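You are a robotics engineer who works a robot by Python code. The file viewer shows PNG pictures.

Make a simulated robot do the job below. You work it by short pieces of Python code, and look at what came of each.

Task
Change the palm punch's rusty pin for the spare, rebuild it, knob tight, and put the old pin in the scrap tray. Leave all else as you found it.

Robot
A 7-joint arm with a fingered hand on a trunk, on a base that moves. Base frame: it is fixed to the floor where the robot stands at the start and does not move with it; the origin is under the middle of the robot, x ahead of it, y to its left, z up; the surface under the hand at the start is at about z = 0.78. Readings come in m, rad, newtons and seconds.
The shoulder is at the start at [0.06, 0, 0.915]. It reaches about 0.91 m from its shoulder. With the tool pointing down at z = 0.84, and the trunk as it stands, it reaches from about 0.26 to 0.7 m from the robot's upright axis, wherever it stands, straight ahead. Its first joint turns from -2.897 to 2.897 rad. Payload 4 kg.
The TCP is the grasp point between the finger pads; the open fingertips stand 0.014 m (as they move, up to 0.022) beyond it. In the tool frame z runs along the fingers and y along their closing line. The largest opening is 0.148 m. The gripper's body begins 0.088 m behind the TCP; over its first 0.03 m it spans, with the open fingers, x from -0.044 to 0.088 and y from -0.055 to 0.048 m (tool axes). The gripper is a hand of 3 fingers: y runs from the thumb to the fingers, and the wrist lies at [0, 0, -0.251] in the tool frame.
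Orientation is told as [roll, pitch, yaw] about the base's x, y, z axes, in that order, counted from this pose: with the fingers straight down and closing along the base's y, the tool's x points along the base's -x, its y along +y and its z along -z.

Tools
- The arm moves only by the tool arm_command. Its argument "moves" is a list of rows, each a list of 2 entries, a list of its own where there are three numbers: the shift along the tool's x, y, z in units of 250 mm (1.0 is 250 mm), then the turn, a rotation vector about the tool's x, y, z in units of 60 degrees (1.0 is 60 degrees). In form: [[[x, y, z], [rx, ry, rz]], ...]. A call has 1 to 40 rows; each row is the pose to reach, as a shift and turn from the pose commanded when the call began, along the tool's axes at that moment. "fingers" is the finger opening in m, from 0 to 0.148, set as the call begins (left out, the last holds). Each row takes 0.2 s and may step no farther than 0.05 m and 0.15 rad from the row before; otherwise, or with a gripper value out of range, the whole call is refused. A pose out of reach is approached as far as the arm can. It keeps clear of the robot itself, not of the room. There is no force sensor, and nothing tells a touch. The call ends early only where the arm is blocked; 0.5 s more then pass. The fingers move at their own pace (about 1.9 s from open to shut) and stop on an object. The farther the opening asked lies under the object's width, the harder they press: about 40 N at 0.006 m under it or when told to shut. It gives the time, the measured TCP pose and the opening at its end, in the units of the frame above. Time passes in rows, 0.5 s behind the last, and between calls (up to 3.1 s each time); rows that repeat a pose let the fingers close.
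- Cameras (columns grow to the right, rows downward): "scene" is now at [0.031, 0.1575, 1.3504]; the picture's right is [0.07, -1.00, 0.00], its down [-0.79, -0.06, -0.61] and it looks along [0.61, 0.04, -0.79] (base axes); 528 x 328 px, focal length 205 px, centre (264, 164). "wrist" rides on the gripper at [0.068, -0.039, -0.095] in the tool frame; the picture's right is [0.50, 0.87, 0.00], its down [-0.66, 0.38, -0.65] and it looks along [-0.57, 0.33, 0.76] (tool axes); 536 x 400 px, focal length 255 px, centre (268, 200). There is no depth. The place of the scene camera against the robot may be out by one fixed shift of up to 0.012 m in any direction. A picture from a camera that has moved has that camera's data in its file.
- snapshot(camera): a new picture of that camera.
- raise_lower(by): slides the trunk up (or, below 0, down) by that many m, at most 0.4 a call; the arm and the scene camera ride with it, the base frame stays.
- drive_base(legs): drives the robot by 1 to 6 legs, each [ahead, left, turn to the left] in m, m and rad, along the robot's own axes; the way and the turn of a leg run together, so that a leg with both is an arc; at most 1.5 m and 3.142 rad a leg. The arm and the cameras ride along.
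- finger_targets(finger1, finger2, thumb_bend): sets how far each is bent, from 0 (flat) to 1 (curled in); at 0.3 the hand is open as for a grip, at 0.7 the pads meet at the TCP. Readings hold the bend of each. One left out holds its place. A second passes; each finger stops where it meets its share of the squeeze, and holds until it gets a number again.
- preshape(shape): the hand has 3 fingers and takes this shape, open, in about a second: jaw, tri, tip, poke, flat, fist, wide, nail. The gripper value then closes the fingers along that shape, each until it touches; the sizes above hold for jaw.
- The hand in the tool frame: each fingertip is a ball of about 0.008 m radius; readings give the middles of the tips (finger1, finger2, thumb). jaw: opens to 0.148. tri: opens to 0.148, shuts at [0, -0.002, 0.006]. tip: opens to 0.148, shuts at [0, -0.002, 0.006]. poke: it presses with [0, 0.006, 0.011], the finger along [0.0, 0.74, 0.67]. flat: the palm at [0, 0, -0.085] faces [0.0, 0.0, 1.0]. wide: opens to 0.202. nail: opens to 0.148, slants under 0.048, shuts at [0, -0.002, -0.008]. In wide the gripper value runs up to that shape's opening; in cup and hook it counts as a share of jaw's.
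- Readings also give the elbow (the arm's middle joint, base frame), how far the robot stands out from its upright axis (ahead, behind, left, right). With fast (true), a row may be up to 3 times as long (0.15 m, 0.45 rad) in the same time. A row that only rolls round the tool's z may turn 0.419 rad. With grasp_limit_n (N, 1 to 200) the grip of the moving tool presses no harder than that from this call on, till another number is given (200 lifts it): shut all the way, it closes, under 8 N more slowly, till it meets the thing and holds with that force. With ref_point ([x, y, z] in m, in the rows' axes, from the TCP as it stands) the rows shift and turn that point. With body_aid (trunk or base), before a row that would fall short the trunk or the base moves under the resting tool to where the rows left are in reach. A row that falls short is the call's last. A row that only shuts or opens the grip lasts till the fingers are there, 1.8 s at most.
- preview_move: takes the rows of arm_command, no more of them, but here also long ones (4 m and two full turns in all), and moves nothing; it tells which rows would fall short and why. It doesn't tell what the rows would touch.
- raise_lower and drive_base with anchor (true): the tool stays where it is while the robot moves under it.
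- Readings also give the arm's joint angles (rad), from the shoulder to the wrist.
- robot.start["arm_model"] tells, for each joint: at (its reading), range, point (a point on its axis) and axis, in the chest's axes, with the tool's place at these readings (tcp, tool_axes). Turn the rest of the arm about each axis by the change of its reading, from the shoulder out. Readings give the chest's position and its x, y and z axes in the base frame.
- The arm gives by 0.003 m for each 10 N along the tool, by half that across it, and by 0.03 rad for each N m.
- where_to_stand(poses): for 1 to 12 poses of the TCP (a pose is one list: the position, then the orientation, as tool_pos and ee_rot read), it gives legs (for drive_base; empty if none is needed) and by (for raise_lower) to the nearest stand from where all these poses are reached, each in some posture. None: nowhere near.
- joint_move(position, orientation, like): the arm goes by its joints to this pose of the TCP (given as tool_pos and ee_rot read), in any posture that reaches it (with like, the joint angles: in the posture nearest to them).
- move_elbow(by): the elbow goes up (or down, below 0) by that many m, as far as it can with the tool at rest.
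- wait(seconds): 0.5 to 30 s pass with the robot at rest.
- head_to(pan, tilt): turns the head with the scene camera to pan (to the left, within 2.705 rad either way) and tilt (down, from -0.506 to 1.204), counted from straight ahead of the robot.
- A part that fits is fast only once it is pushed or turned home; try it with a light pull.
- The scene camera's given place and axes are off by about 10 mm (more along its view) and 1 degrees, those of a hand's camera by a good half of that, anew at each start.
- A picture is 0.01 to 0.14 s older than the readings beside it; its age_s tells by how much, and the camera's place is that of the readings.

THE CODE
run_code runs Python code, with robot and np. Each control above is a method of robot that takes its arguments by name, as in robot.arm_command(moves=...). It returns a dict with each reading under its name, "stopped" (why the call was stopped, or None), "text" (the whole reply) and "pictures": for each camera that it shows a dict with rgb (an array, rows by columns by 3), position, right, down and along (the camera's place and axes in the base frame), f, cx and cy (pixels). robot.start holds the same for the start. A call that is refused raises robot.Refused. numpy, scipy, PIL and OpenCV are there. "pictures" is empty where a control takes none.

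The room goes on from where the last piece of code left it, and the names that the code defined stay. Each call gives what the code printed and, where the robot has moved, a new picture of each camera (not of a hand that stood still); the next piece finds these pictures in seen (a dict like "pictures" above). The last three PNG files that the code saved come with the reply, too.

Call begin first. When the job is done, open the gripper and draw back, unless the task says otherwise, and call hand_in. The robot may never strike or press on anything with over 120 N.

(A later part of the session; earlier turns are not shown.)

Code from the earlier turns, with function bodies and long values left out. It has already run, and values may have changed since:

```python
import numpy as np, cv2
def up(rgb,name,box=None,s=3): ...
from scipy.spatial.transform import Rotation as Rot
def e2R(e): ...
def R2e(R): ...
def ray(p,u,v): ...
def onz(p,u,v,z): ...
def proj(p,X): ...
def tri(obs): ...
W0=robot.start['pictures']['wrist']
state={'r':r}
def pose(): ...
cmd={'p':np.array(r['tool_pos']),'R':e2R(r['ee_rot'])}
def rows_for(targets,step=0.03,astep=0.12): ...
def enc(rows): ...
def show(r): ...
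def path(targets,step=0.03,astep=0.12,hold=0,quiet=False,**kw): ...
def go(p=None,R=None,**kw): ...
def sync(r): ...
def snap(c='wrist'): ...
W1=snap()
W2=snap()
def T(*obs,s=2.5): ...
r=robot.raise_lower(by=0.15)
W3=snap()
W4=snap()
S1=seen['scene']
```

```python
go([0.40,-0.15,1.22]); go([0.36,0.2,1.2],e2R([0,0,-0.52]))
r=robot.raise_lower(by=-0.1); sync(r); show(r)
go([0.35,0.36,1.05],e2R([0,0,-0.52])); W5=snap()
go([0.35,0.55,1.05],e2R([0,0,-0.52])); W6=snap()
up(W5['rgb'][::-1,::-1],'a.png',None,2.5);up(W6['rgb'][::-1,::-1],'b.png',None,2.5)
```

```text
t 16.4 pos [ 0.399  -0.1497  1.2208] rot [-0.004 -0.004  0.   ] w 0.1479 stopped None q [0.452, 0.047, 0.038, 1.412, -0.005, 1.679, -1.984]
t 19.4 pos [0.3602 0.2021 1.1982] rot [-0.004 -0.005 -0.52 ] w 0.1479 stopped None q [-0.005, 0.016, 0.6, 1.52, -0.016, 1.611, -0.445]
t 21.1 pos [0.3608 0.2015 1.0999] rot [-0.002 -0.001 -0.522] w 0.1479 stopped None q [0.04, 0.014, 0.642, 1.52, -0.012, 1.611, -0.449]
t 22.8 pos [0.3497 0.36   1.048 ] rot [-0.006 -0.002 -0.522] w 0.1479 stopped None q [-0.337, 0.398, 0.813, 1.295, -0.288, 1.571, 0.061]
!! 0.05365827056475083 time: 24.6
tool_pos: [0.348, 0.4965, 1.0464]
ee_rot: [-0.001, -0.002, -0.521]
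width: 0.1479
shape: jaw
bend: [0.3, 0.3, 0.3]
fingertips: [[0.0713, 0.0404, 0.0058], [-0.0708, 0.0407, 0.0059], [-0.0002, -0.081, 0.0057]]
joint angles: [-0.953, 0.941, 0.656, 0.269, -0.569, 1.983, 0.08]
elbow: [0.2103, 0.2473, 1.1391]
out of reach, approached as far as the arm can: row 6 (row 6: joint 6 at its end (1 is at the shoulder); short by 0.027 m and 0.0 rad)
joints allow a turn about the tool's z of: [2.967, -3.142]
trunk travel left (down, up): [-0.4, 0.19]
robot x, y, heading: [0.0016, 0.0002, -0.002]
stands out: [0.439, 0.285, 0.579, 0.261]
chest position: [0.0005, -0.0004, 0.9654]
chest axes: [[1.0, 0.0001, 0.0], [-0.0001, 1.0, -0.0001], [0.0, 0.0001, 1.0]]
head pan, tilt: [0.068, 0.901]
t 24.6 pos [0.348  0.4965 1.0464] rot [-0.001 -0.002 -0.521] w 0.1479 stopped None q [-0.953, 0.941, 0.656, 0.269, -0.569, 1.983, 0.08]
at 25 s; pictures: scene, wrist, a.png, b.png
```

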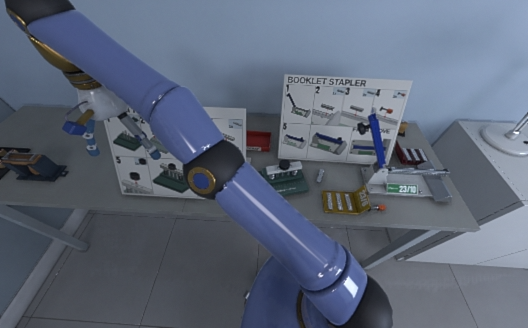

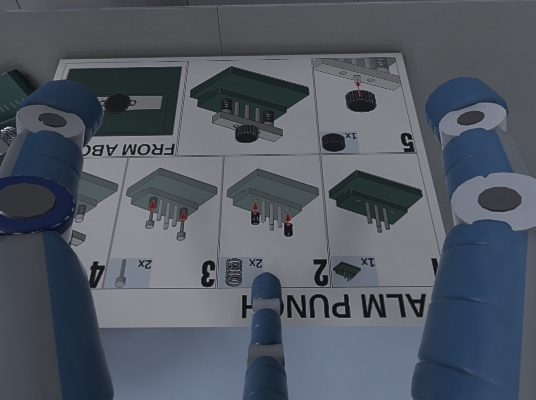

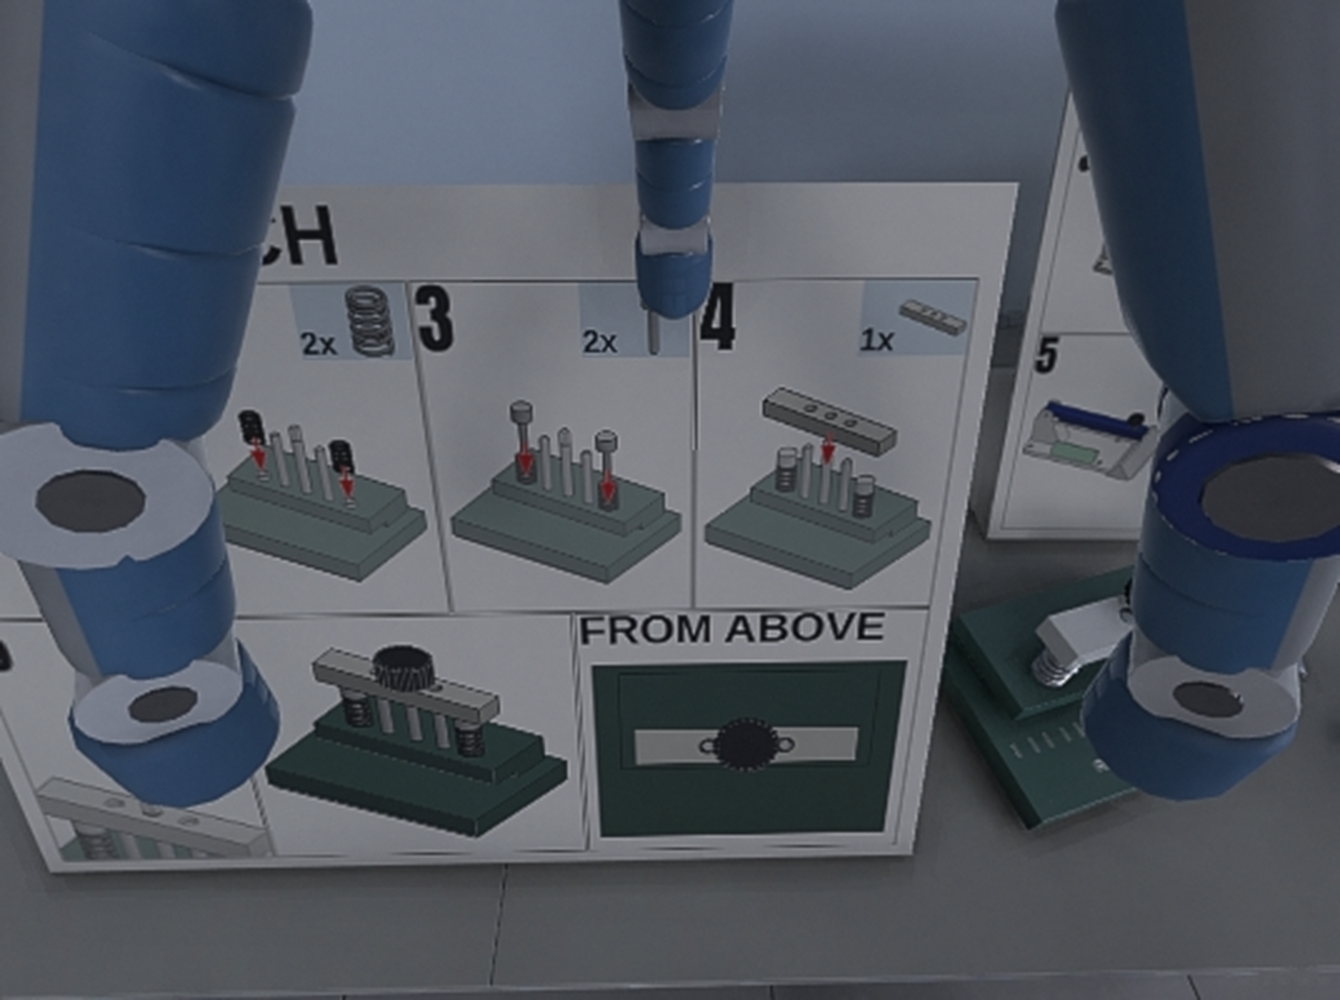

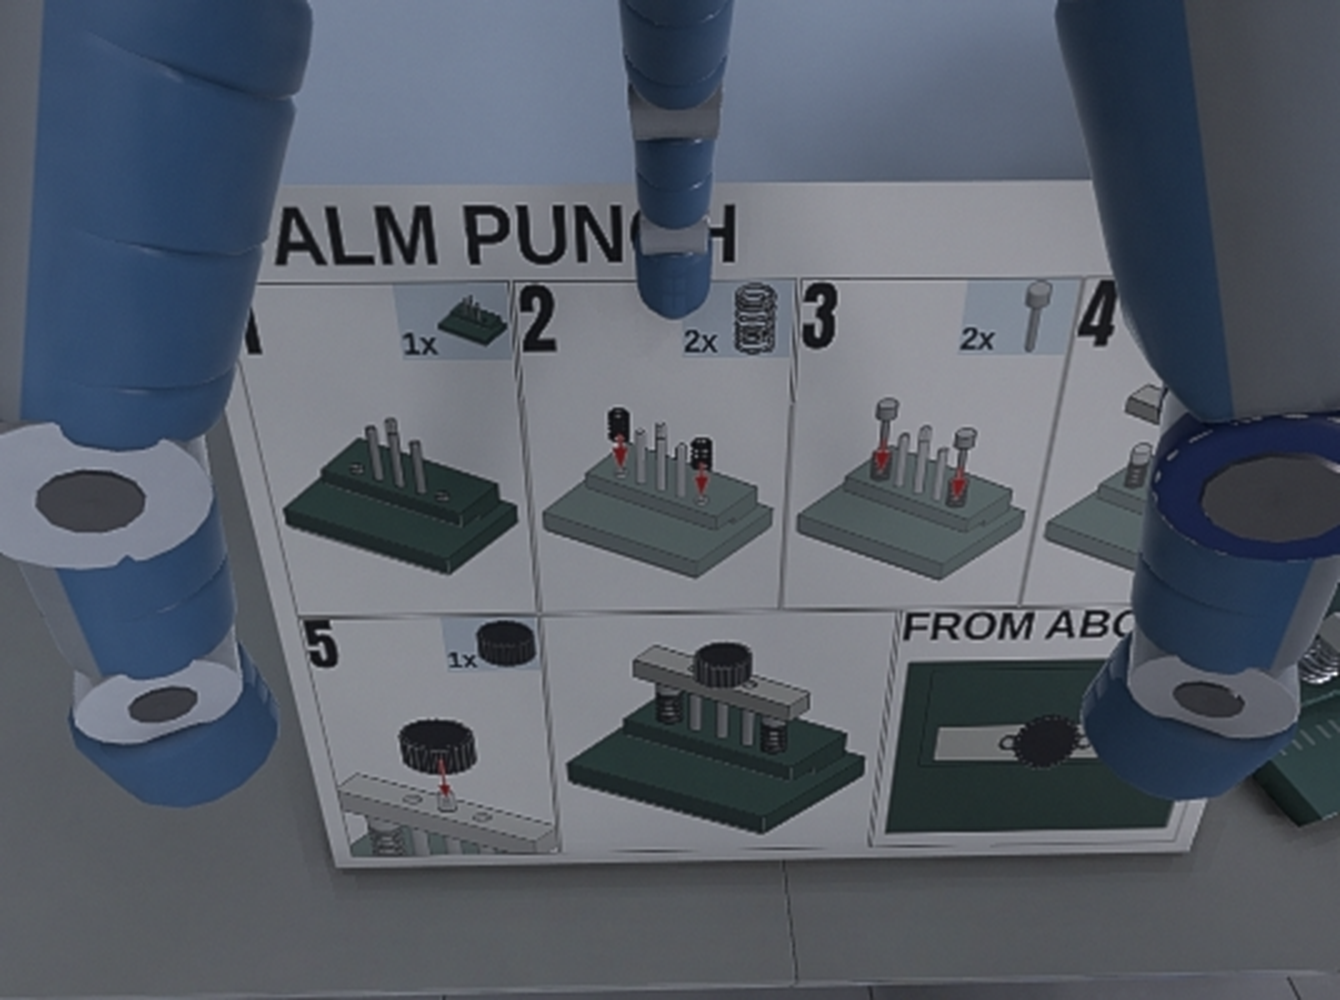

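```python
sync(state['r']); cmd['R']=e2R([0,0,-0.52])
go([0.33,0.35,1.08]); go([0.36,0.14,1.10],fingers=0.09); 
r=robot.raise_lower(by=-0.05,anchor=True); show(r); state['r']=r
def shot():
    r=robot.snapshot(camera='wrist'); p=dict(r['pictures']['wrist']); 
    p['tp']=np.array(r.get('tool_pos',state['r']['tool_pos'])); p['tR']=e2R(r.get('ee_rot',state['r']['ee_rot'])); p['rd']={k:v for k,v in r.items() if k!='pictures'}
    return p
go([0.42,0.12,1.0],e2R([0,0,-0.52])); C=[shot()]
print(C[0]['rd'])
go([0.42,0.12,0.95]); C.append(shot())
up(C[0]['rgb'],'a.png',None,2.5);up(C[1]['rgb'],'b.png',None,2.5)
```

```text
t 26.2 pos [0.333  0.3483 1.0805] rot [ 0.001 -0.001 -0.522] w 0.1479 stopped None q [-0.344, 0.321, 0.778, 1.278, -0.225, 1.628, 0.033]
t 28.2 pos [0.3621 0.1381 1.0992] rot [ 0.007  0.003 -0.52 ] w 0.0898 stopped None q [0.117, -0.094, 0.494, 1.623, 0.051, 1.597, -0.675]
t 29.6 pos [0.3618 0.1397 1.0996] rot [ 0.005 -0.001 -0.521] w 0.0899 stopped None q [0.148, -0.056, 0.541, 1.429, 0.03, 1.756, -0.653]
t 30.9 pos [0.4228 0.119  1.0012] rot [ 0.001  0.002 -0.519] w 0.0903 stopped None q [0.161, 0.068, 0.506, 1.62, -0.031, 1.463, -0.705]
{'stopped': None, 'text': 'taken', 'taken': ''}
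t 31.7 pos [0.4239 0.1162 0.9507] rot [ 0.003  0.    -0.519] w 0.0903 stopped None q [0.159, 0.079, 0.497, 1.763, -0.037, 1.306, -0.705]
at 32 s; pictures: scene, wrist, a.png, b.png
```

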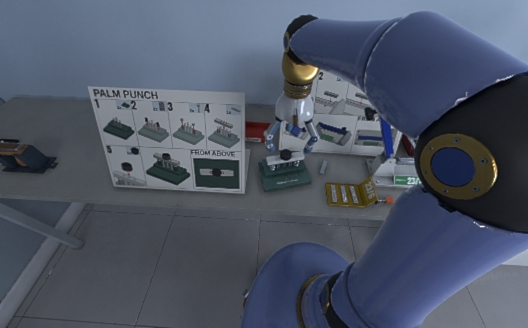

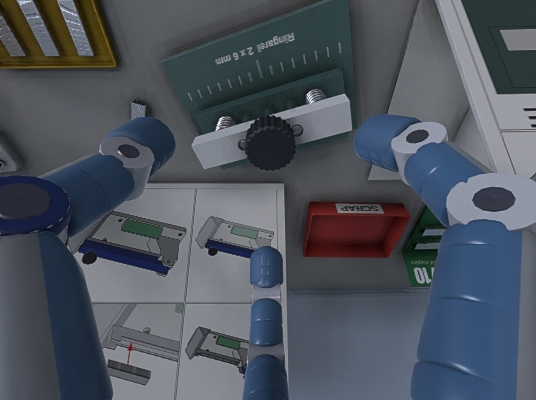

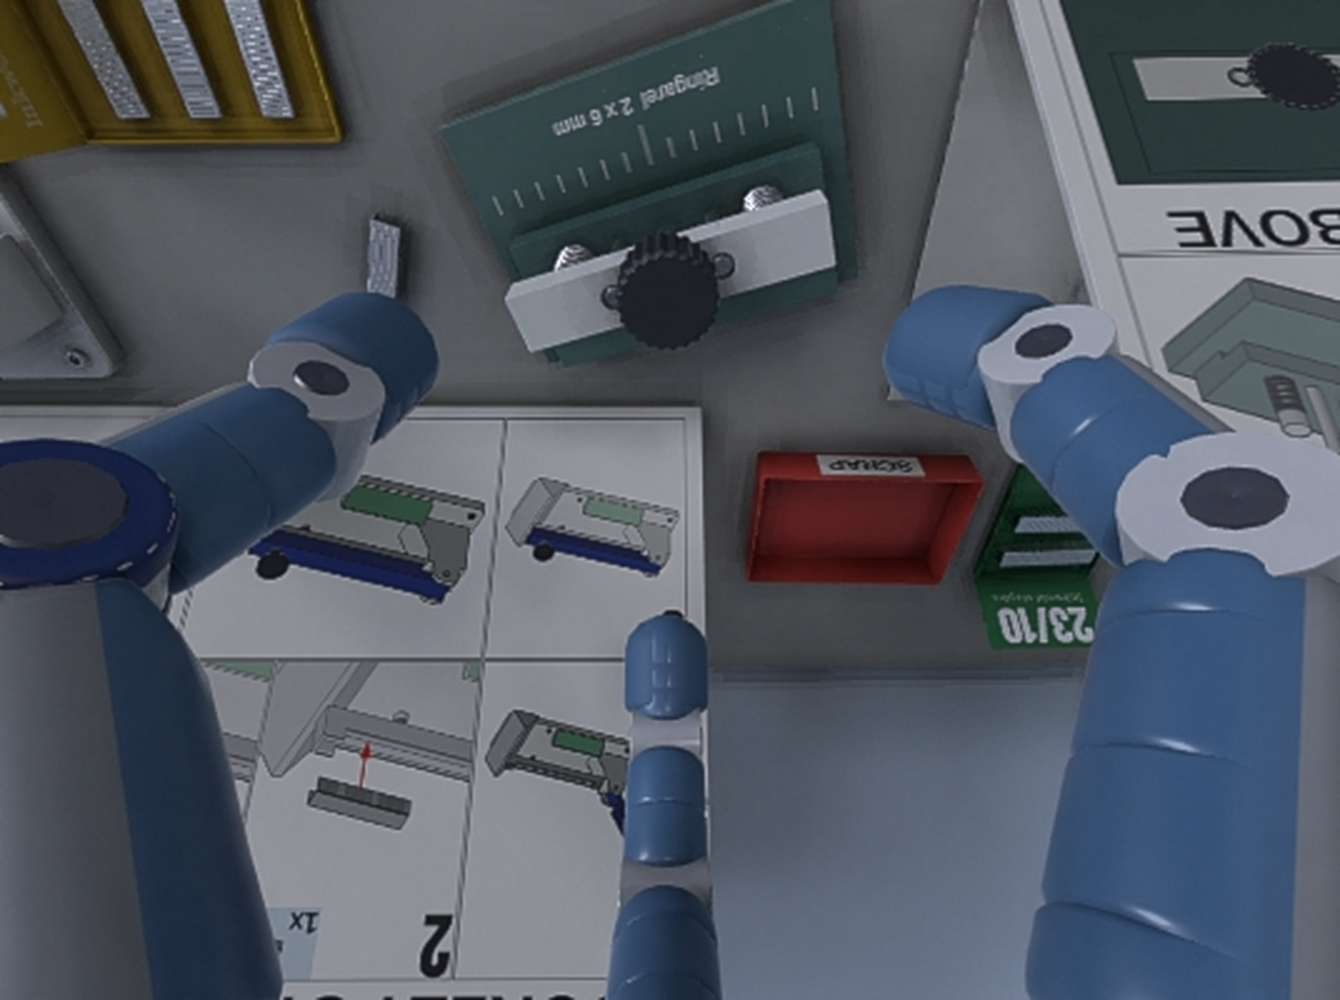

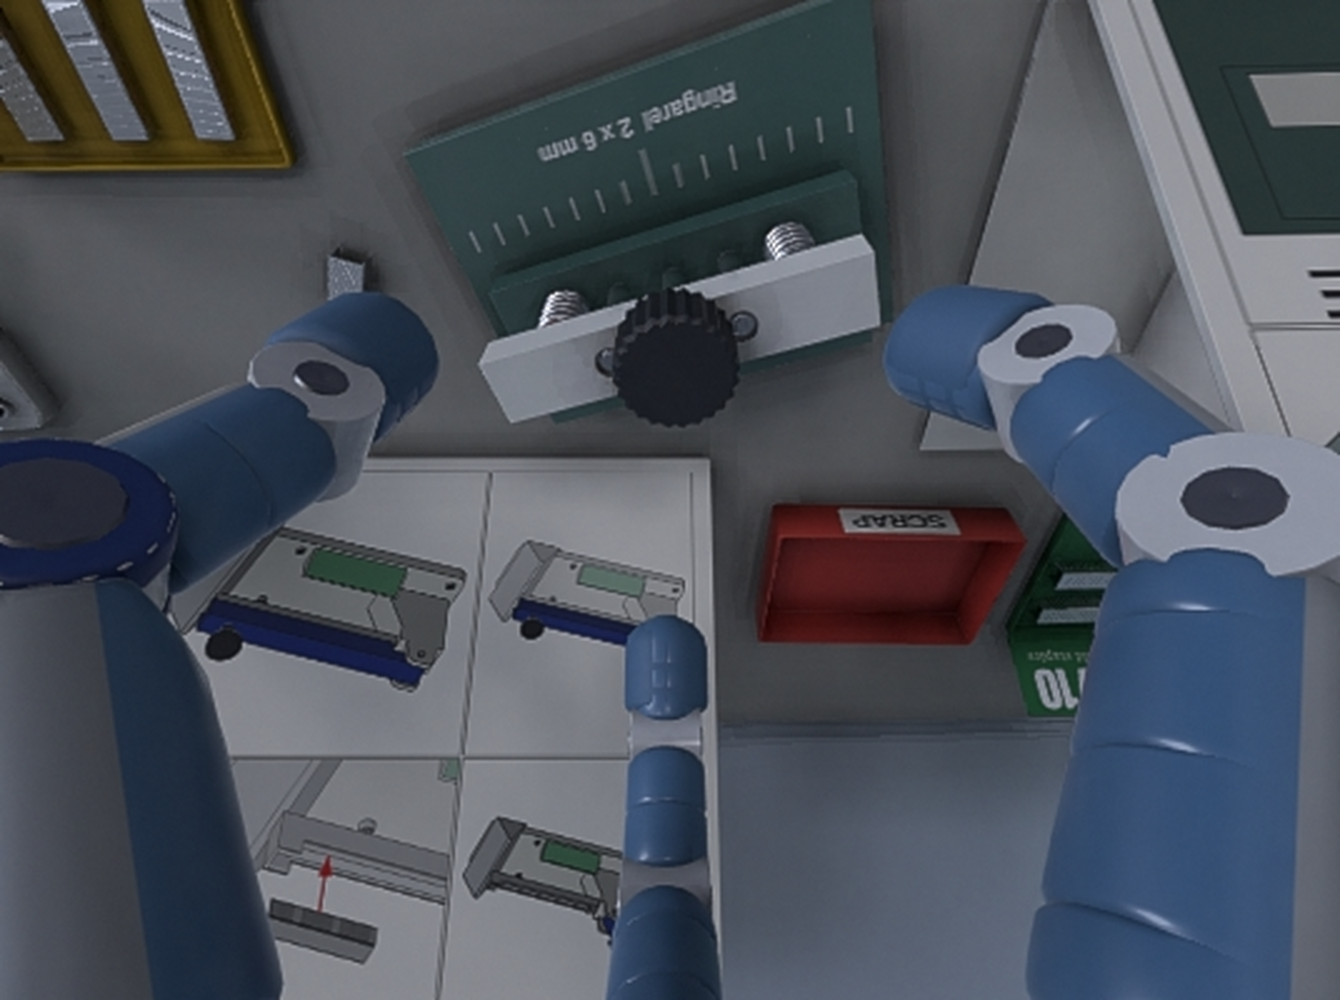

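```python
def camR(p): return np.array([p['right'],p['down'],p['along']]).T
for p in C:
    print(p['tR'].T@(p['position']-p['tp']), (p['tR'].T@camR(p)).T.ravel())
for i in range(3):
    r=robot.wait(seconds=0.5); show(r)
print(cmd)
print(r['fingertips'],r['bend'])
for i in range(4):
    go(cmd['p']+[0,0,0.005*(-1)**i]); p=shot(); print(p['tR'].T@(p['position']-p['tp']), (p['tR'].T@camR(p)).T.ravel())
```

```text
[ 0.0687 -0.039  -0.0945] [ 0.4995  0.8663 -0.0016 -0.6557  0.3769 -0.6542 -0.5662  0.3279  0.7563]
[ 0.0685 -0.0397 -0.0944] [ 0.5     0.866   0.0015 -0.6538  0.3786 -0.6553 -0.5681  0.3266  0.7555]
t 32.2 pos [0.4254 0.1162 0.9492] rot [ 0.003  0.    -0.519] w 0.0903 stopped None q [0.159, 0.08, 0.497, 1.765, -0.038, 1.304, -0.703]
t 32.7 pos [0.4254 0.1162 0.9493] rot [ 0.003  0.    -0.519] w 0.0903 stopped None q [0.159, 0.079, 0.497, 1.765, -0.038, 1.304, -0.703]
t 33.2 pos [0.4254 0.1162 0.9493] rot [ 0.003  0.    -0.519] w 0.0903 stopped None q [0.159, 0.08, 0.497, 1.765, -0.038, 1.304, -0.703]
{'p': array([0.42, 0.12, 0.95]), 'R': array([[-0.8678,  0.4969,  0.    ],
       [ 0.4969,  0.8678,  0.    ],
       [ 0.    ,  0.    , -1.    ]])}
[[0.0459, 0.0265, 0.0065], [-0.0458, 0.0271, 0.0058], [-0.0006, -0.0529, 0.0068]] [0.46, 0.46, 0.46]
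t 33.6 pos [0.4225 0.1165 0.9537] rot [ 0.004 -0.002 -0.52 ] w 0.0903 stopped None q [0.157, 0.075, 0.497, 1.754, -0.035, 1.318, -0.703]
[ 0.0682 -0.0372 -0.0963] [ 0.4998  0.8661 -0.0013 -0.6578  0.3785 -0.6513 -0.5636  0.3264  0.7589]
t 34.2 pos [0.4239 0.1188 0.9504] rot [ 0.004  0.    -0.52 ] w 0.0903 stopped None q [0.157, 0.077, 0.497, 1.765, -0.037, 1.306, -0.702]
[ 0.0679 -0.0402 -0.0938] [ 0.5006  0.8657  0.0025 -0.654   0.3799 -0.6542 -0.5672  0.3259  0.7563]
t 34.8 pos [0.423  0.1181 0.9549] rot [ 0.004 -0.002 -0.52 ] w 0.0903 stopped None q [0.157, 0.072, 0.497, 1.758, -0.033, 1.318, -0.703]
[ 0.069  -0.0394 -0.0937] [ 0.5005  0.8657  0.0015 -0.6549  0.3798 -0.6535 -0.5663  0.3262  0.757 ]
t 35.3 pos [0.4215 0.1168 0.9502] rot [ 0.004  0.    -0.52 ] w 0.0903 stopped None q [0.155, 0.075, 0.497, 1.768, -0.035, 1.306, -0.702]
[ 0.0683 -0.0377 -0.0938] [ 0.5005  0.8657  0.0002 -0.6547  0.3786 -0.6543 -0.5665  0.3274  0.7563]
at 35 s; pictures: scene, wrist
```

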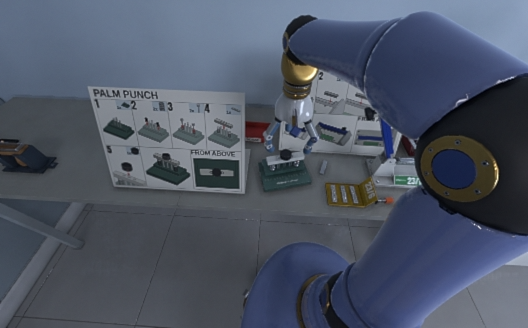

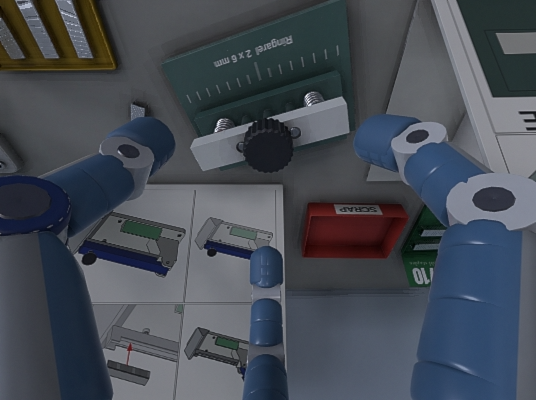

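```python
L=[]
for d in [[0,0,0.005],[0,0,-0.005],[0.005,0,0],[-0.005,0,0],[0,0.005,0],[0,-0.005,0],[0,0,0.005],[0,0,-0.005]]:
    go(cmd['p']+d,hold=2,quiet=True); p=shot(); p['cp']=cmd['p'].copy(); L.append(p)
    print(p['position']-cmd['p'],p['tp']-cmd['p'],p['along'],p['right'])
g=lambda p: cv2.cvtColor(np.ascontiguousarray(p['rgb']),cv2.COLOR_RGB2GRAY).astype(np.float32)
for i in [3,5,7]:
    print(cv2.phaseCorrelate(g(L[1])[20:170,170:350],g(L[i])[20:170,170:350]))
```

```text
[-0.0773 -0.0012  0.0941] [ 0.0019 -0.0011 -0.0006] [ 0.6557  0.0036 -0.755 ] [-0.0026  1.      0.0026]
[-0.0776 -0.0022  0.0947] [ 0.0009 -0.0012 -0.0008] [ 0.6542  0.0047 -0.7563] [-0.0037  1.      0.003 ]
[-0.0768 -0.0008  0.0942] [ 0.0027 -0.0004 -0.0007] [ 0.655   0.0041 -0.7557] [-0.0038  1.      0.0021]
[-0.0756 -0.001   0.0945] [ 0.0029  0.0001 -0.0006] [ 0.6566  0.0036 -0.7543] [-0.0035  1.      0.0018]
[-0.0765 -0.0018  0.0939] [ 0.0027 -0.0005 -0.0002] [ 0.655   0.004  -0.7556] [-0.0026  1.      0.0031]
[-0.0763 -0.0005  0.094 ] [ 0.0035 -0.0009  0.    ] [ 0.6558  0.0032 -0.7549] [-0.003   1.      0.0016]
[-0.0756 -0.0021  0.0947] [ 0.0027 -0.0009  0.0007] [ 0.6552  0.0034 -0.7554] [-0.0033  1.      0.0016]
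[-0.0768  0.0001  0.0948] [ 0.0024 -0.0002  0.0007] [ 0.6554  0.0039 -0.7552] [-0.0037  1.      0.0019]
((-0.26466657433539353, -2.2039381206742945), 1.0194145062764486)
((-0.7991476357446601, -2.296452437956944), 0.9639337404039171)
((-0.9470418766754278, -3.0528529551132237), 0.9094900012546115)
at 41 s; pictures: scene, wrist
```

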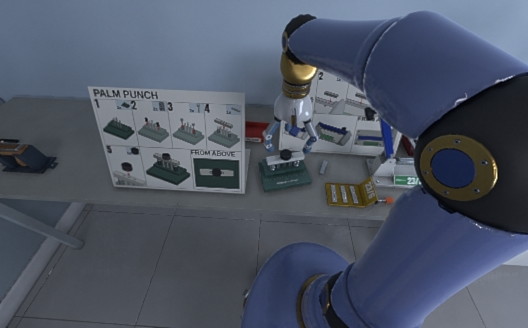

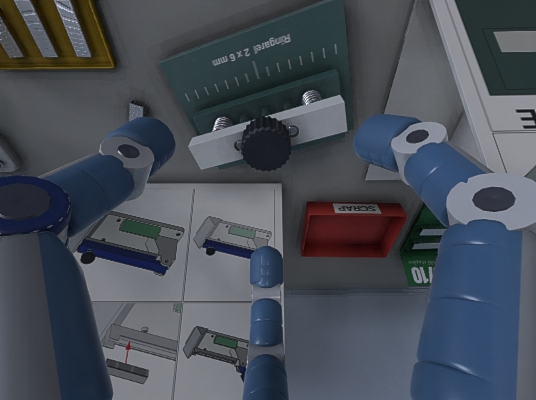

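```python
C=[]
for i,yaw in enumerate([-0.52,0.1,0.7,1.3,0.4,-0.2,-1.1,-1.7,-2.3,-2.9,-3.5,-2.6,-1.4]):
    z=0.95 if i<4 or 6<=i<=10 else 1.0
    go([0.433,0.112,z],e2R([0,0,yaw]),hold=2); p=shot(); p['cp']=cmd['p'].copy(); p['cR']=cmd['R'].copy(); C.append(p)
def mosaic(ps,name,n=3,s=1,box=None):
    ims=[np.asarray(p['rgb']) if box is None else np.asarray(p['rgb'])[box[1]:box[3],box[0]:box[2]] for p in ps]
    while len(ims)%n: ims.append(np.zeros_like(ims[0]))
    up(np.vstack([np.hstack(ims[i:i+n]) for i in range(0,len(ims),n)]),name,None,s)
mosaic(C[:6],'a.png');mosaic(C[6:12],'b.png')
```

```text
t 41.7 pos [0.4351 0.1116 0.9505] rot [ 0.004  0.    -0.522] w 0.0903 stopped None q [0.161, 0.108, 0.483, 1.728, -0.051, 1.314, -0.716]
t 43.4 pos [0.4364 0.11   0.9506] rot [0.006 0.    0.103] w 0.0903 stopped None q [0.192, 0.11, 0.515, 1.73, -0.051, 1.314, -1.339]
t 45.0 pos [0.4364 0.1105 0.9504] rot [-0.005 -0.004  0.701] w 0.0903 stopped None q [0.216, 0.11, 0.55, 1.733, -0.063, 1.311, -1.925]
t 46.4 pos [0.4361 0.1118 0.9497] rot [-0.003  0.     1.303] w 0.0903 stopped None q [0.246, 0.115, 0.585, 1.731, -0.066, 1.311, -2.524]
t 48.6 pos [0.4368 0.1119 1.0006] rot [0.002 0.    0.403] w 0.0903 stopped None q [0.185, 0.101, 0.518, 1.585, -0.049, 1.468, -1.639]
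t 50.2 pos [0.4341 0.1082 1.0001] rot [-0.001  0.002 -0.199] w 0.0903 stopped None q [0.15, 0.094, 0.475, 1.59, -0.044, 1.466, -1.045]
t 52.3 pos [0.4363 0.11   0.9491] rot [ 0.001 -0.001 -1.098] w 0.0903 stopped None q [0.094, 0.105, 0.412, 1.735, -0.044, 1.307, -0.147]
t 53.8 pos [0.4355 0.1088 0.9487] rot [ 0.003 -0.001 -1.699] w 0.0903 stopped None q [0.054, 0.103, 0.37, 1.735, -0.042, 1.311, 0.456]
t 55.3 pos [0.4352 0.1114 0.9488] rot [-0.003  0.002 -2.296] w 0.0903 stopped None q [0.017, 0.105, 0.33, 1.731, -0.03, 1.311, 1.044]
t 56.8 pos [0.4366 0.1106 0.9501] rot [-0.003  0.002 -2.901] w 0.0903 stopped None q [-0.019, 0.103, 0.288, 1.73, -0.026, 1.312, 1.641]
t 58.3 pos [0.4365 0.1111 0.9492] rot [-0.006  0.001  2.787] w 0.0903 stopped None q [-0.056, 0.101, 0.25, 1.731, -0.023, 1.309, 2.234]
t 60.4 pos [0.435  0.11   0.9987] rot [-0.001  0.006 -2.6  ] w 0.0903 stopped None q [-0.021, 0.084, 0.286, 1.595, -0.023, 1.459, 1.337]
t 62.9 pos [0.4357 0.1098 0.9995] rot [ 0.003 -0.002 -1.398] w 0.0903 stopped None q [0.021, 0.089, 0.333, 1.592, -0.031, 1.461, 0.14]
at 63 s; pictures: scene, wrist, a.png, b.png
```

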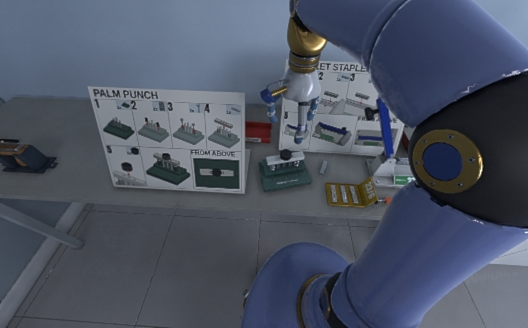

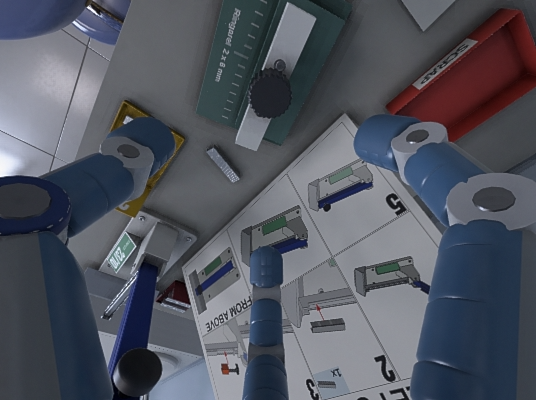

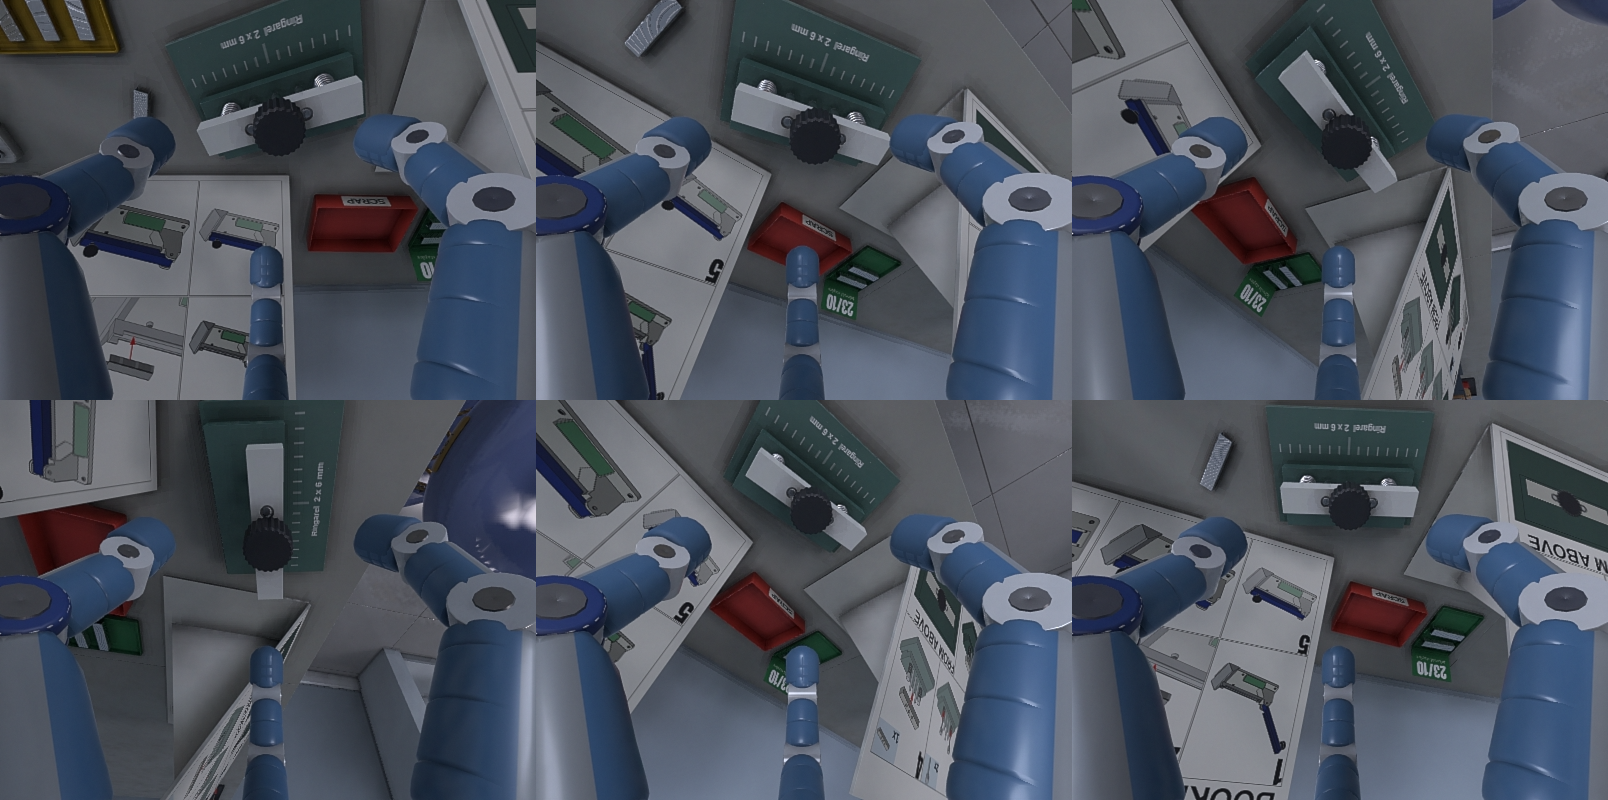

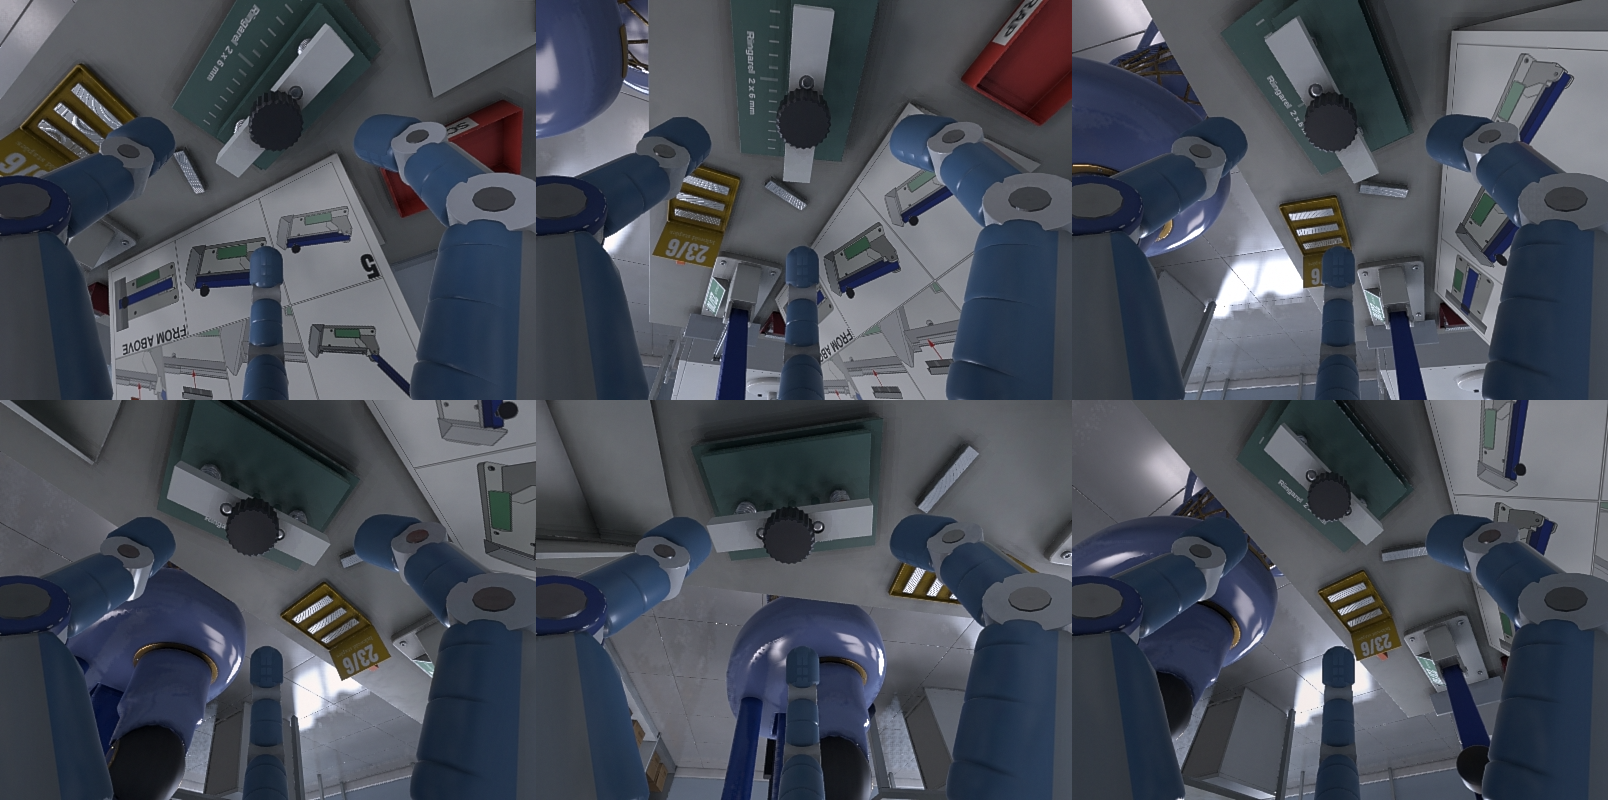

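```python
def sh():
    p=shot(); p['cp']=cmd['p'].copy(); p['cR']=cmd['R'].copy(); return p
go([0.37,0.095,0.97],e2R([0,0,-0.21]))
go([0.37,0.095,0.92],hold=2); C.append(sh())
Rt=Rot.from_euler('z',0.31).as_matrix()@Rot.from_euler('y',-0.3).as_matrix()@e2R([0,0,-0.5236])
print(robot.preview_move(moves=enc([(np.array([0.36,0.095,0.87]),Rt)]))['text'])
up(C[-1]['rgb'],'a.png',(130,60,410,270),5)
```

```text
t 65.3 pos [0.3731 0.0946 0.9701] rot [ 0.006 -0.005 -0.204] w 0.0903 stopped None q [0.152, -0.115, 0.405, 1.888, 0.049, 1.353, -1.127]
t 66.1 pos [0.3712 0.0938 0.9204] rot [ 0.004 -0.004 -0.207] w 0.0903 stopped None q [0.143, -0.089, 0.407, 2.023, 0.04, 1.196, -1.115]
every row is in reach
fingertips at the last pose, as now bent (base frame): [[0.327, 0.131, 0.856], [0.413, 0.11, 0.88], [0.355, 0.043, 0.856]]
at 66 s; pictures: scene, wrist, a.png
```

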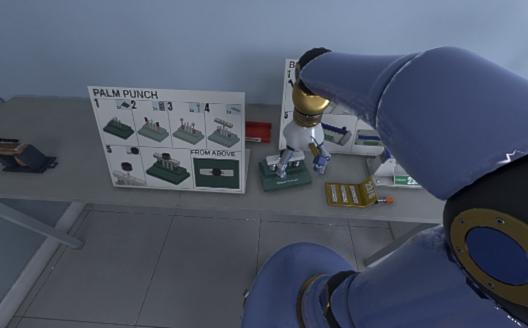

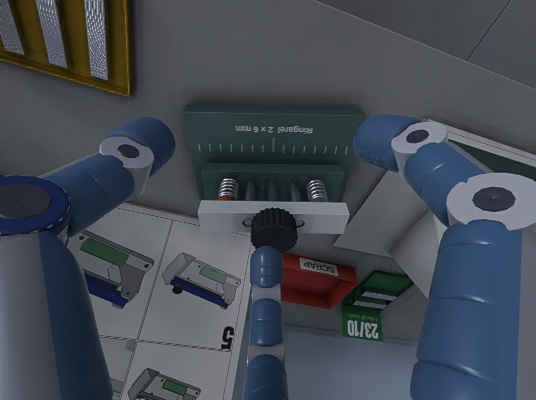

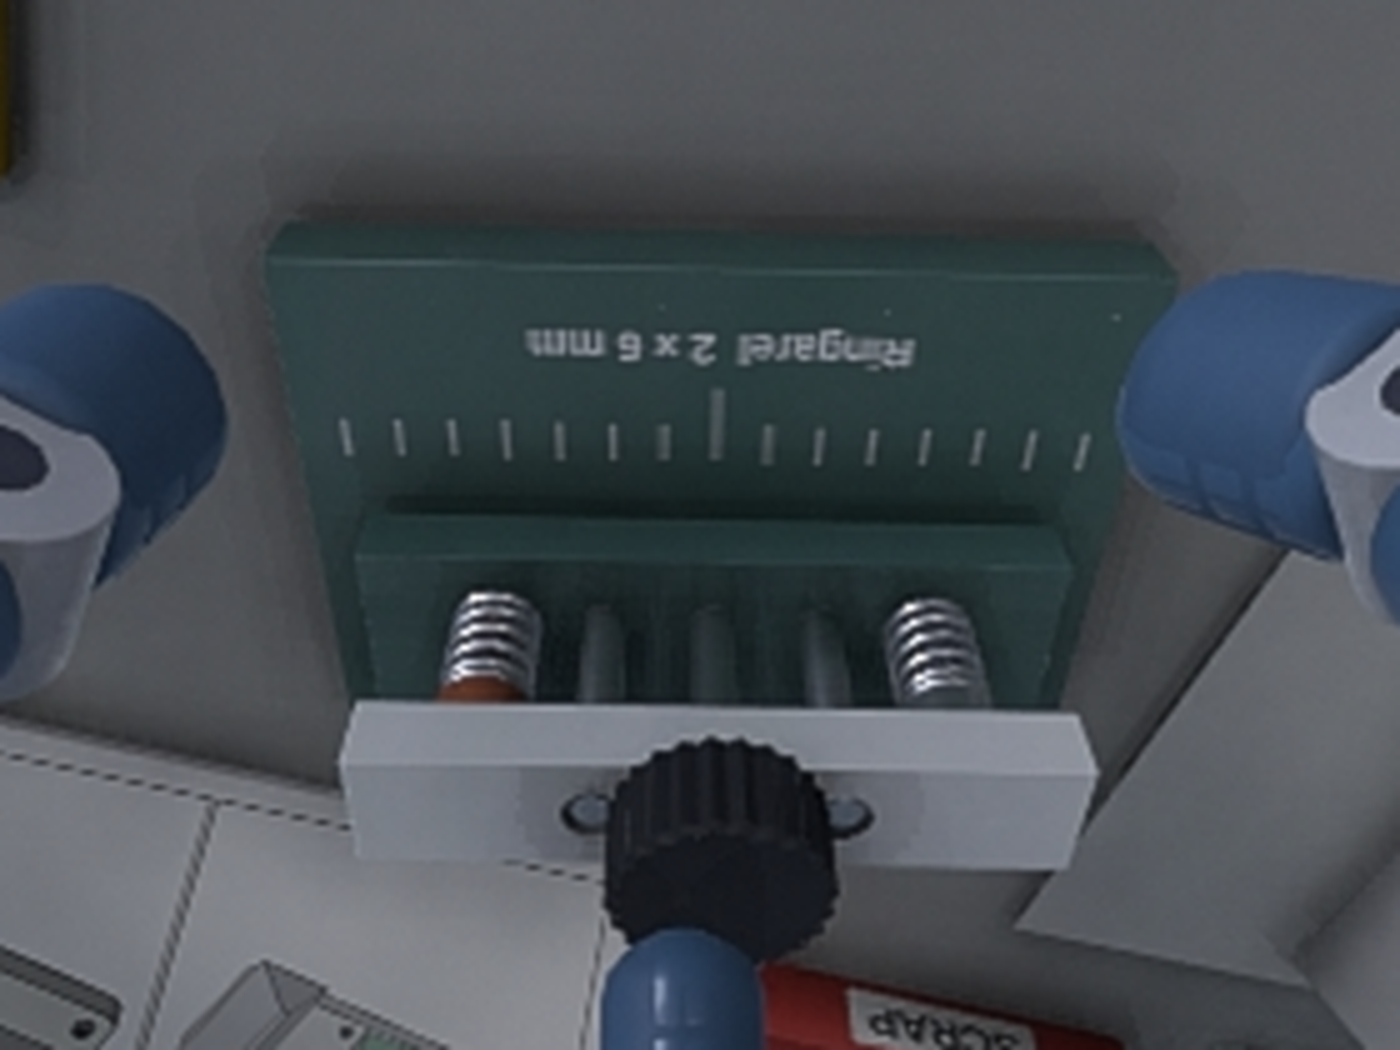

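```python
up(C[1]['rgb'],'a.png',(130,0,410,210),5)
up(C[10]['rgb'],'b.png',(130,0,410,210),5)
up(C[6]['rgb'],'c.png',(130,0,410,210),5)
```

```text
at 66 s; pictures: a.png, b.png, c.png
```

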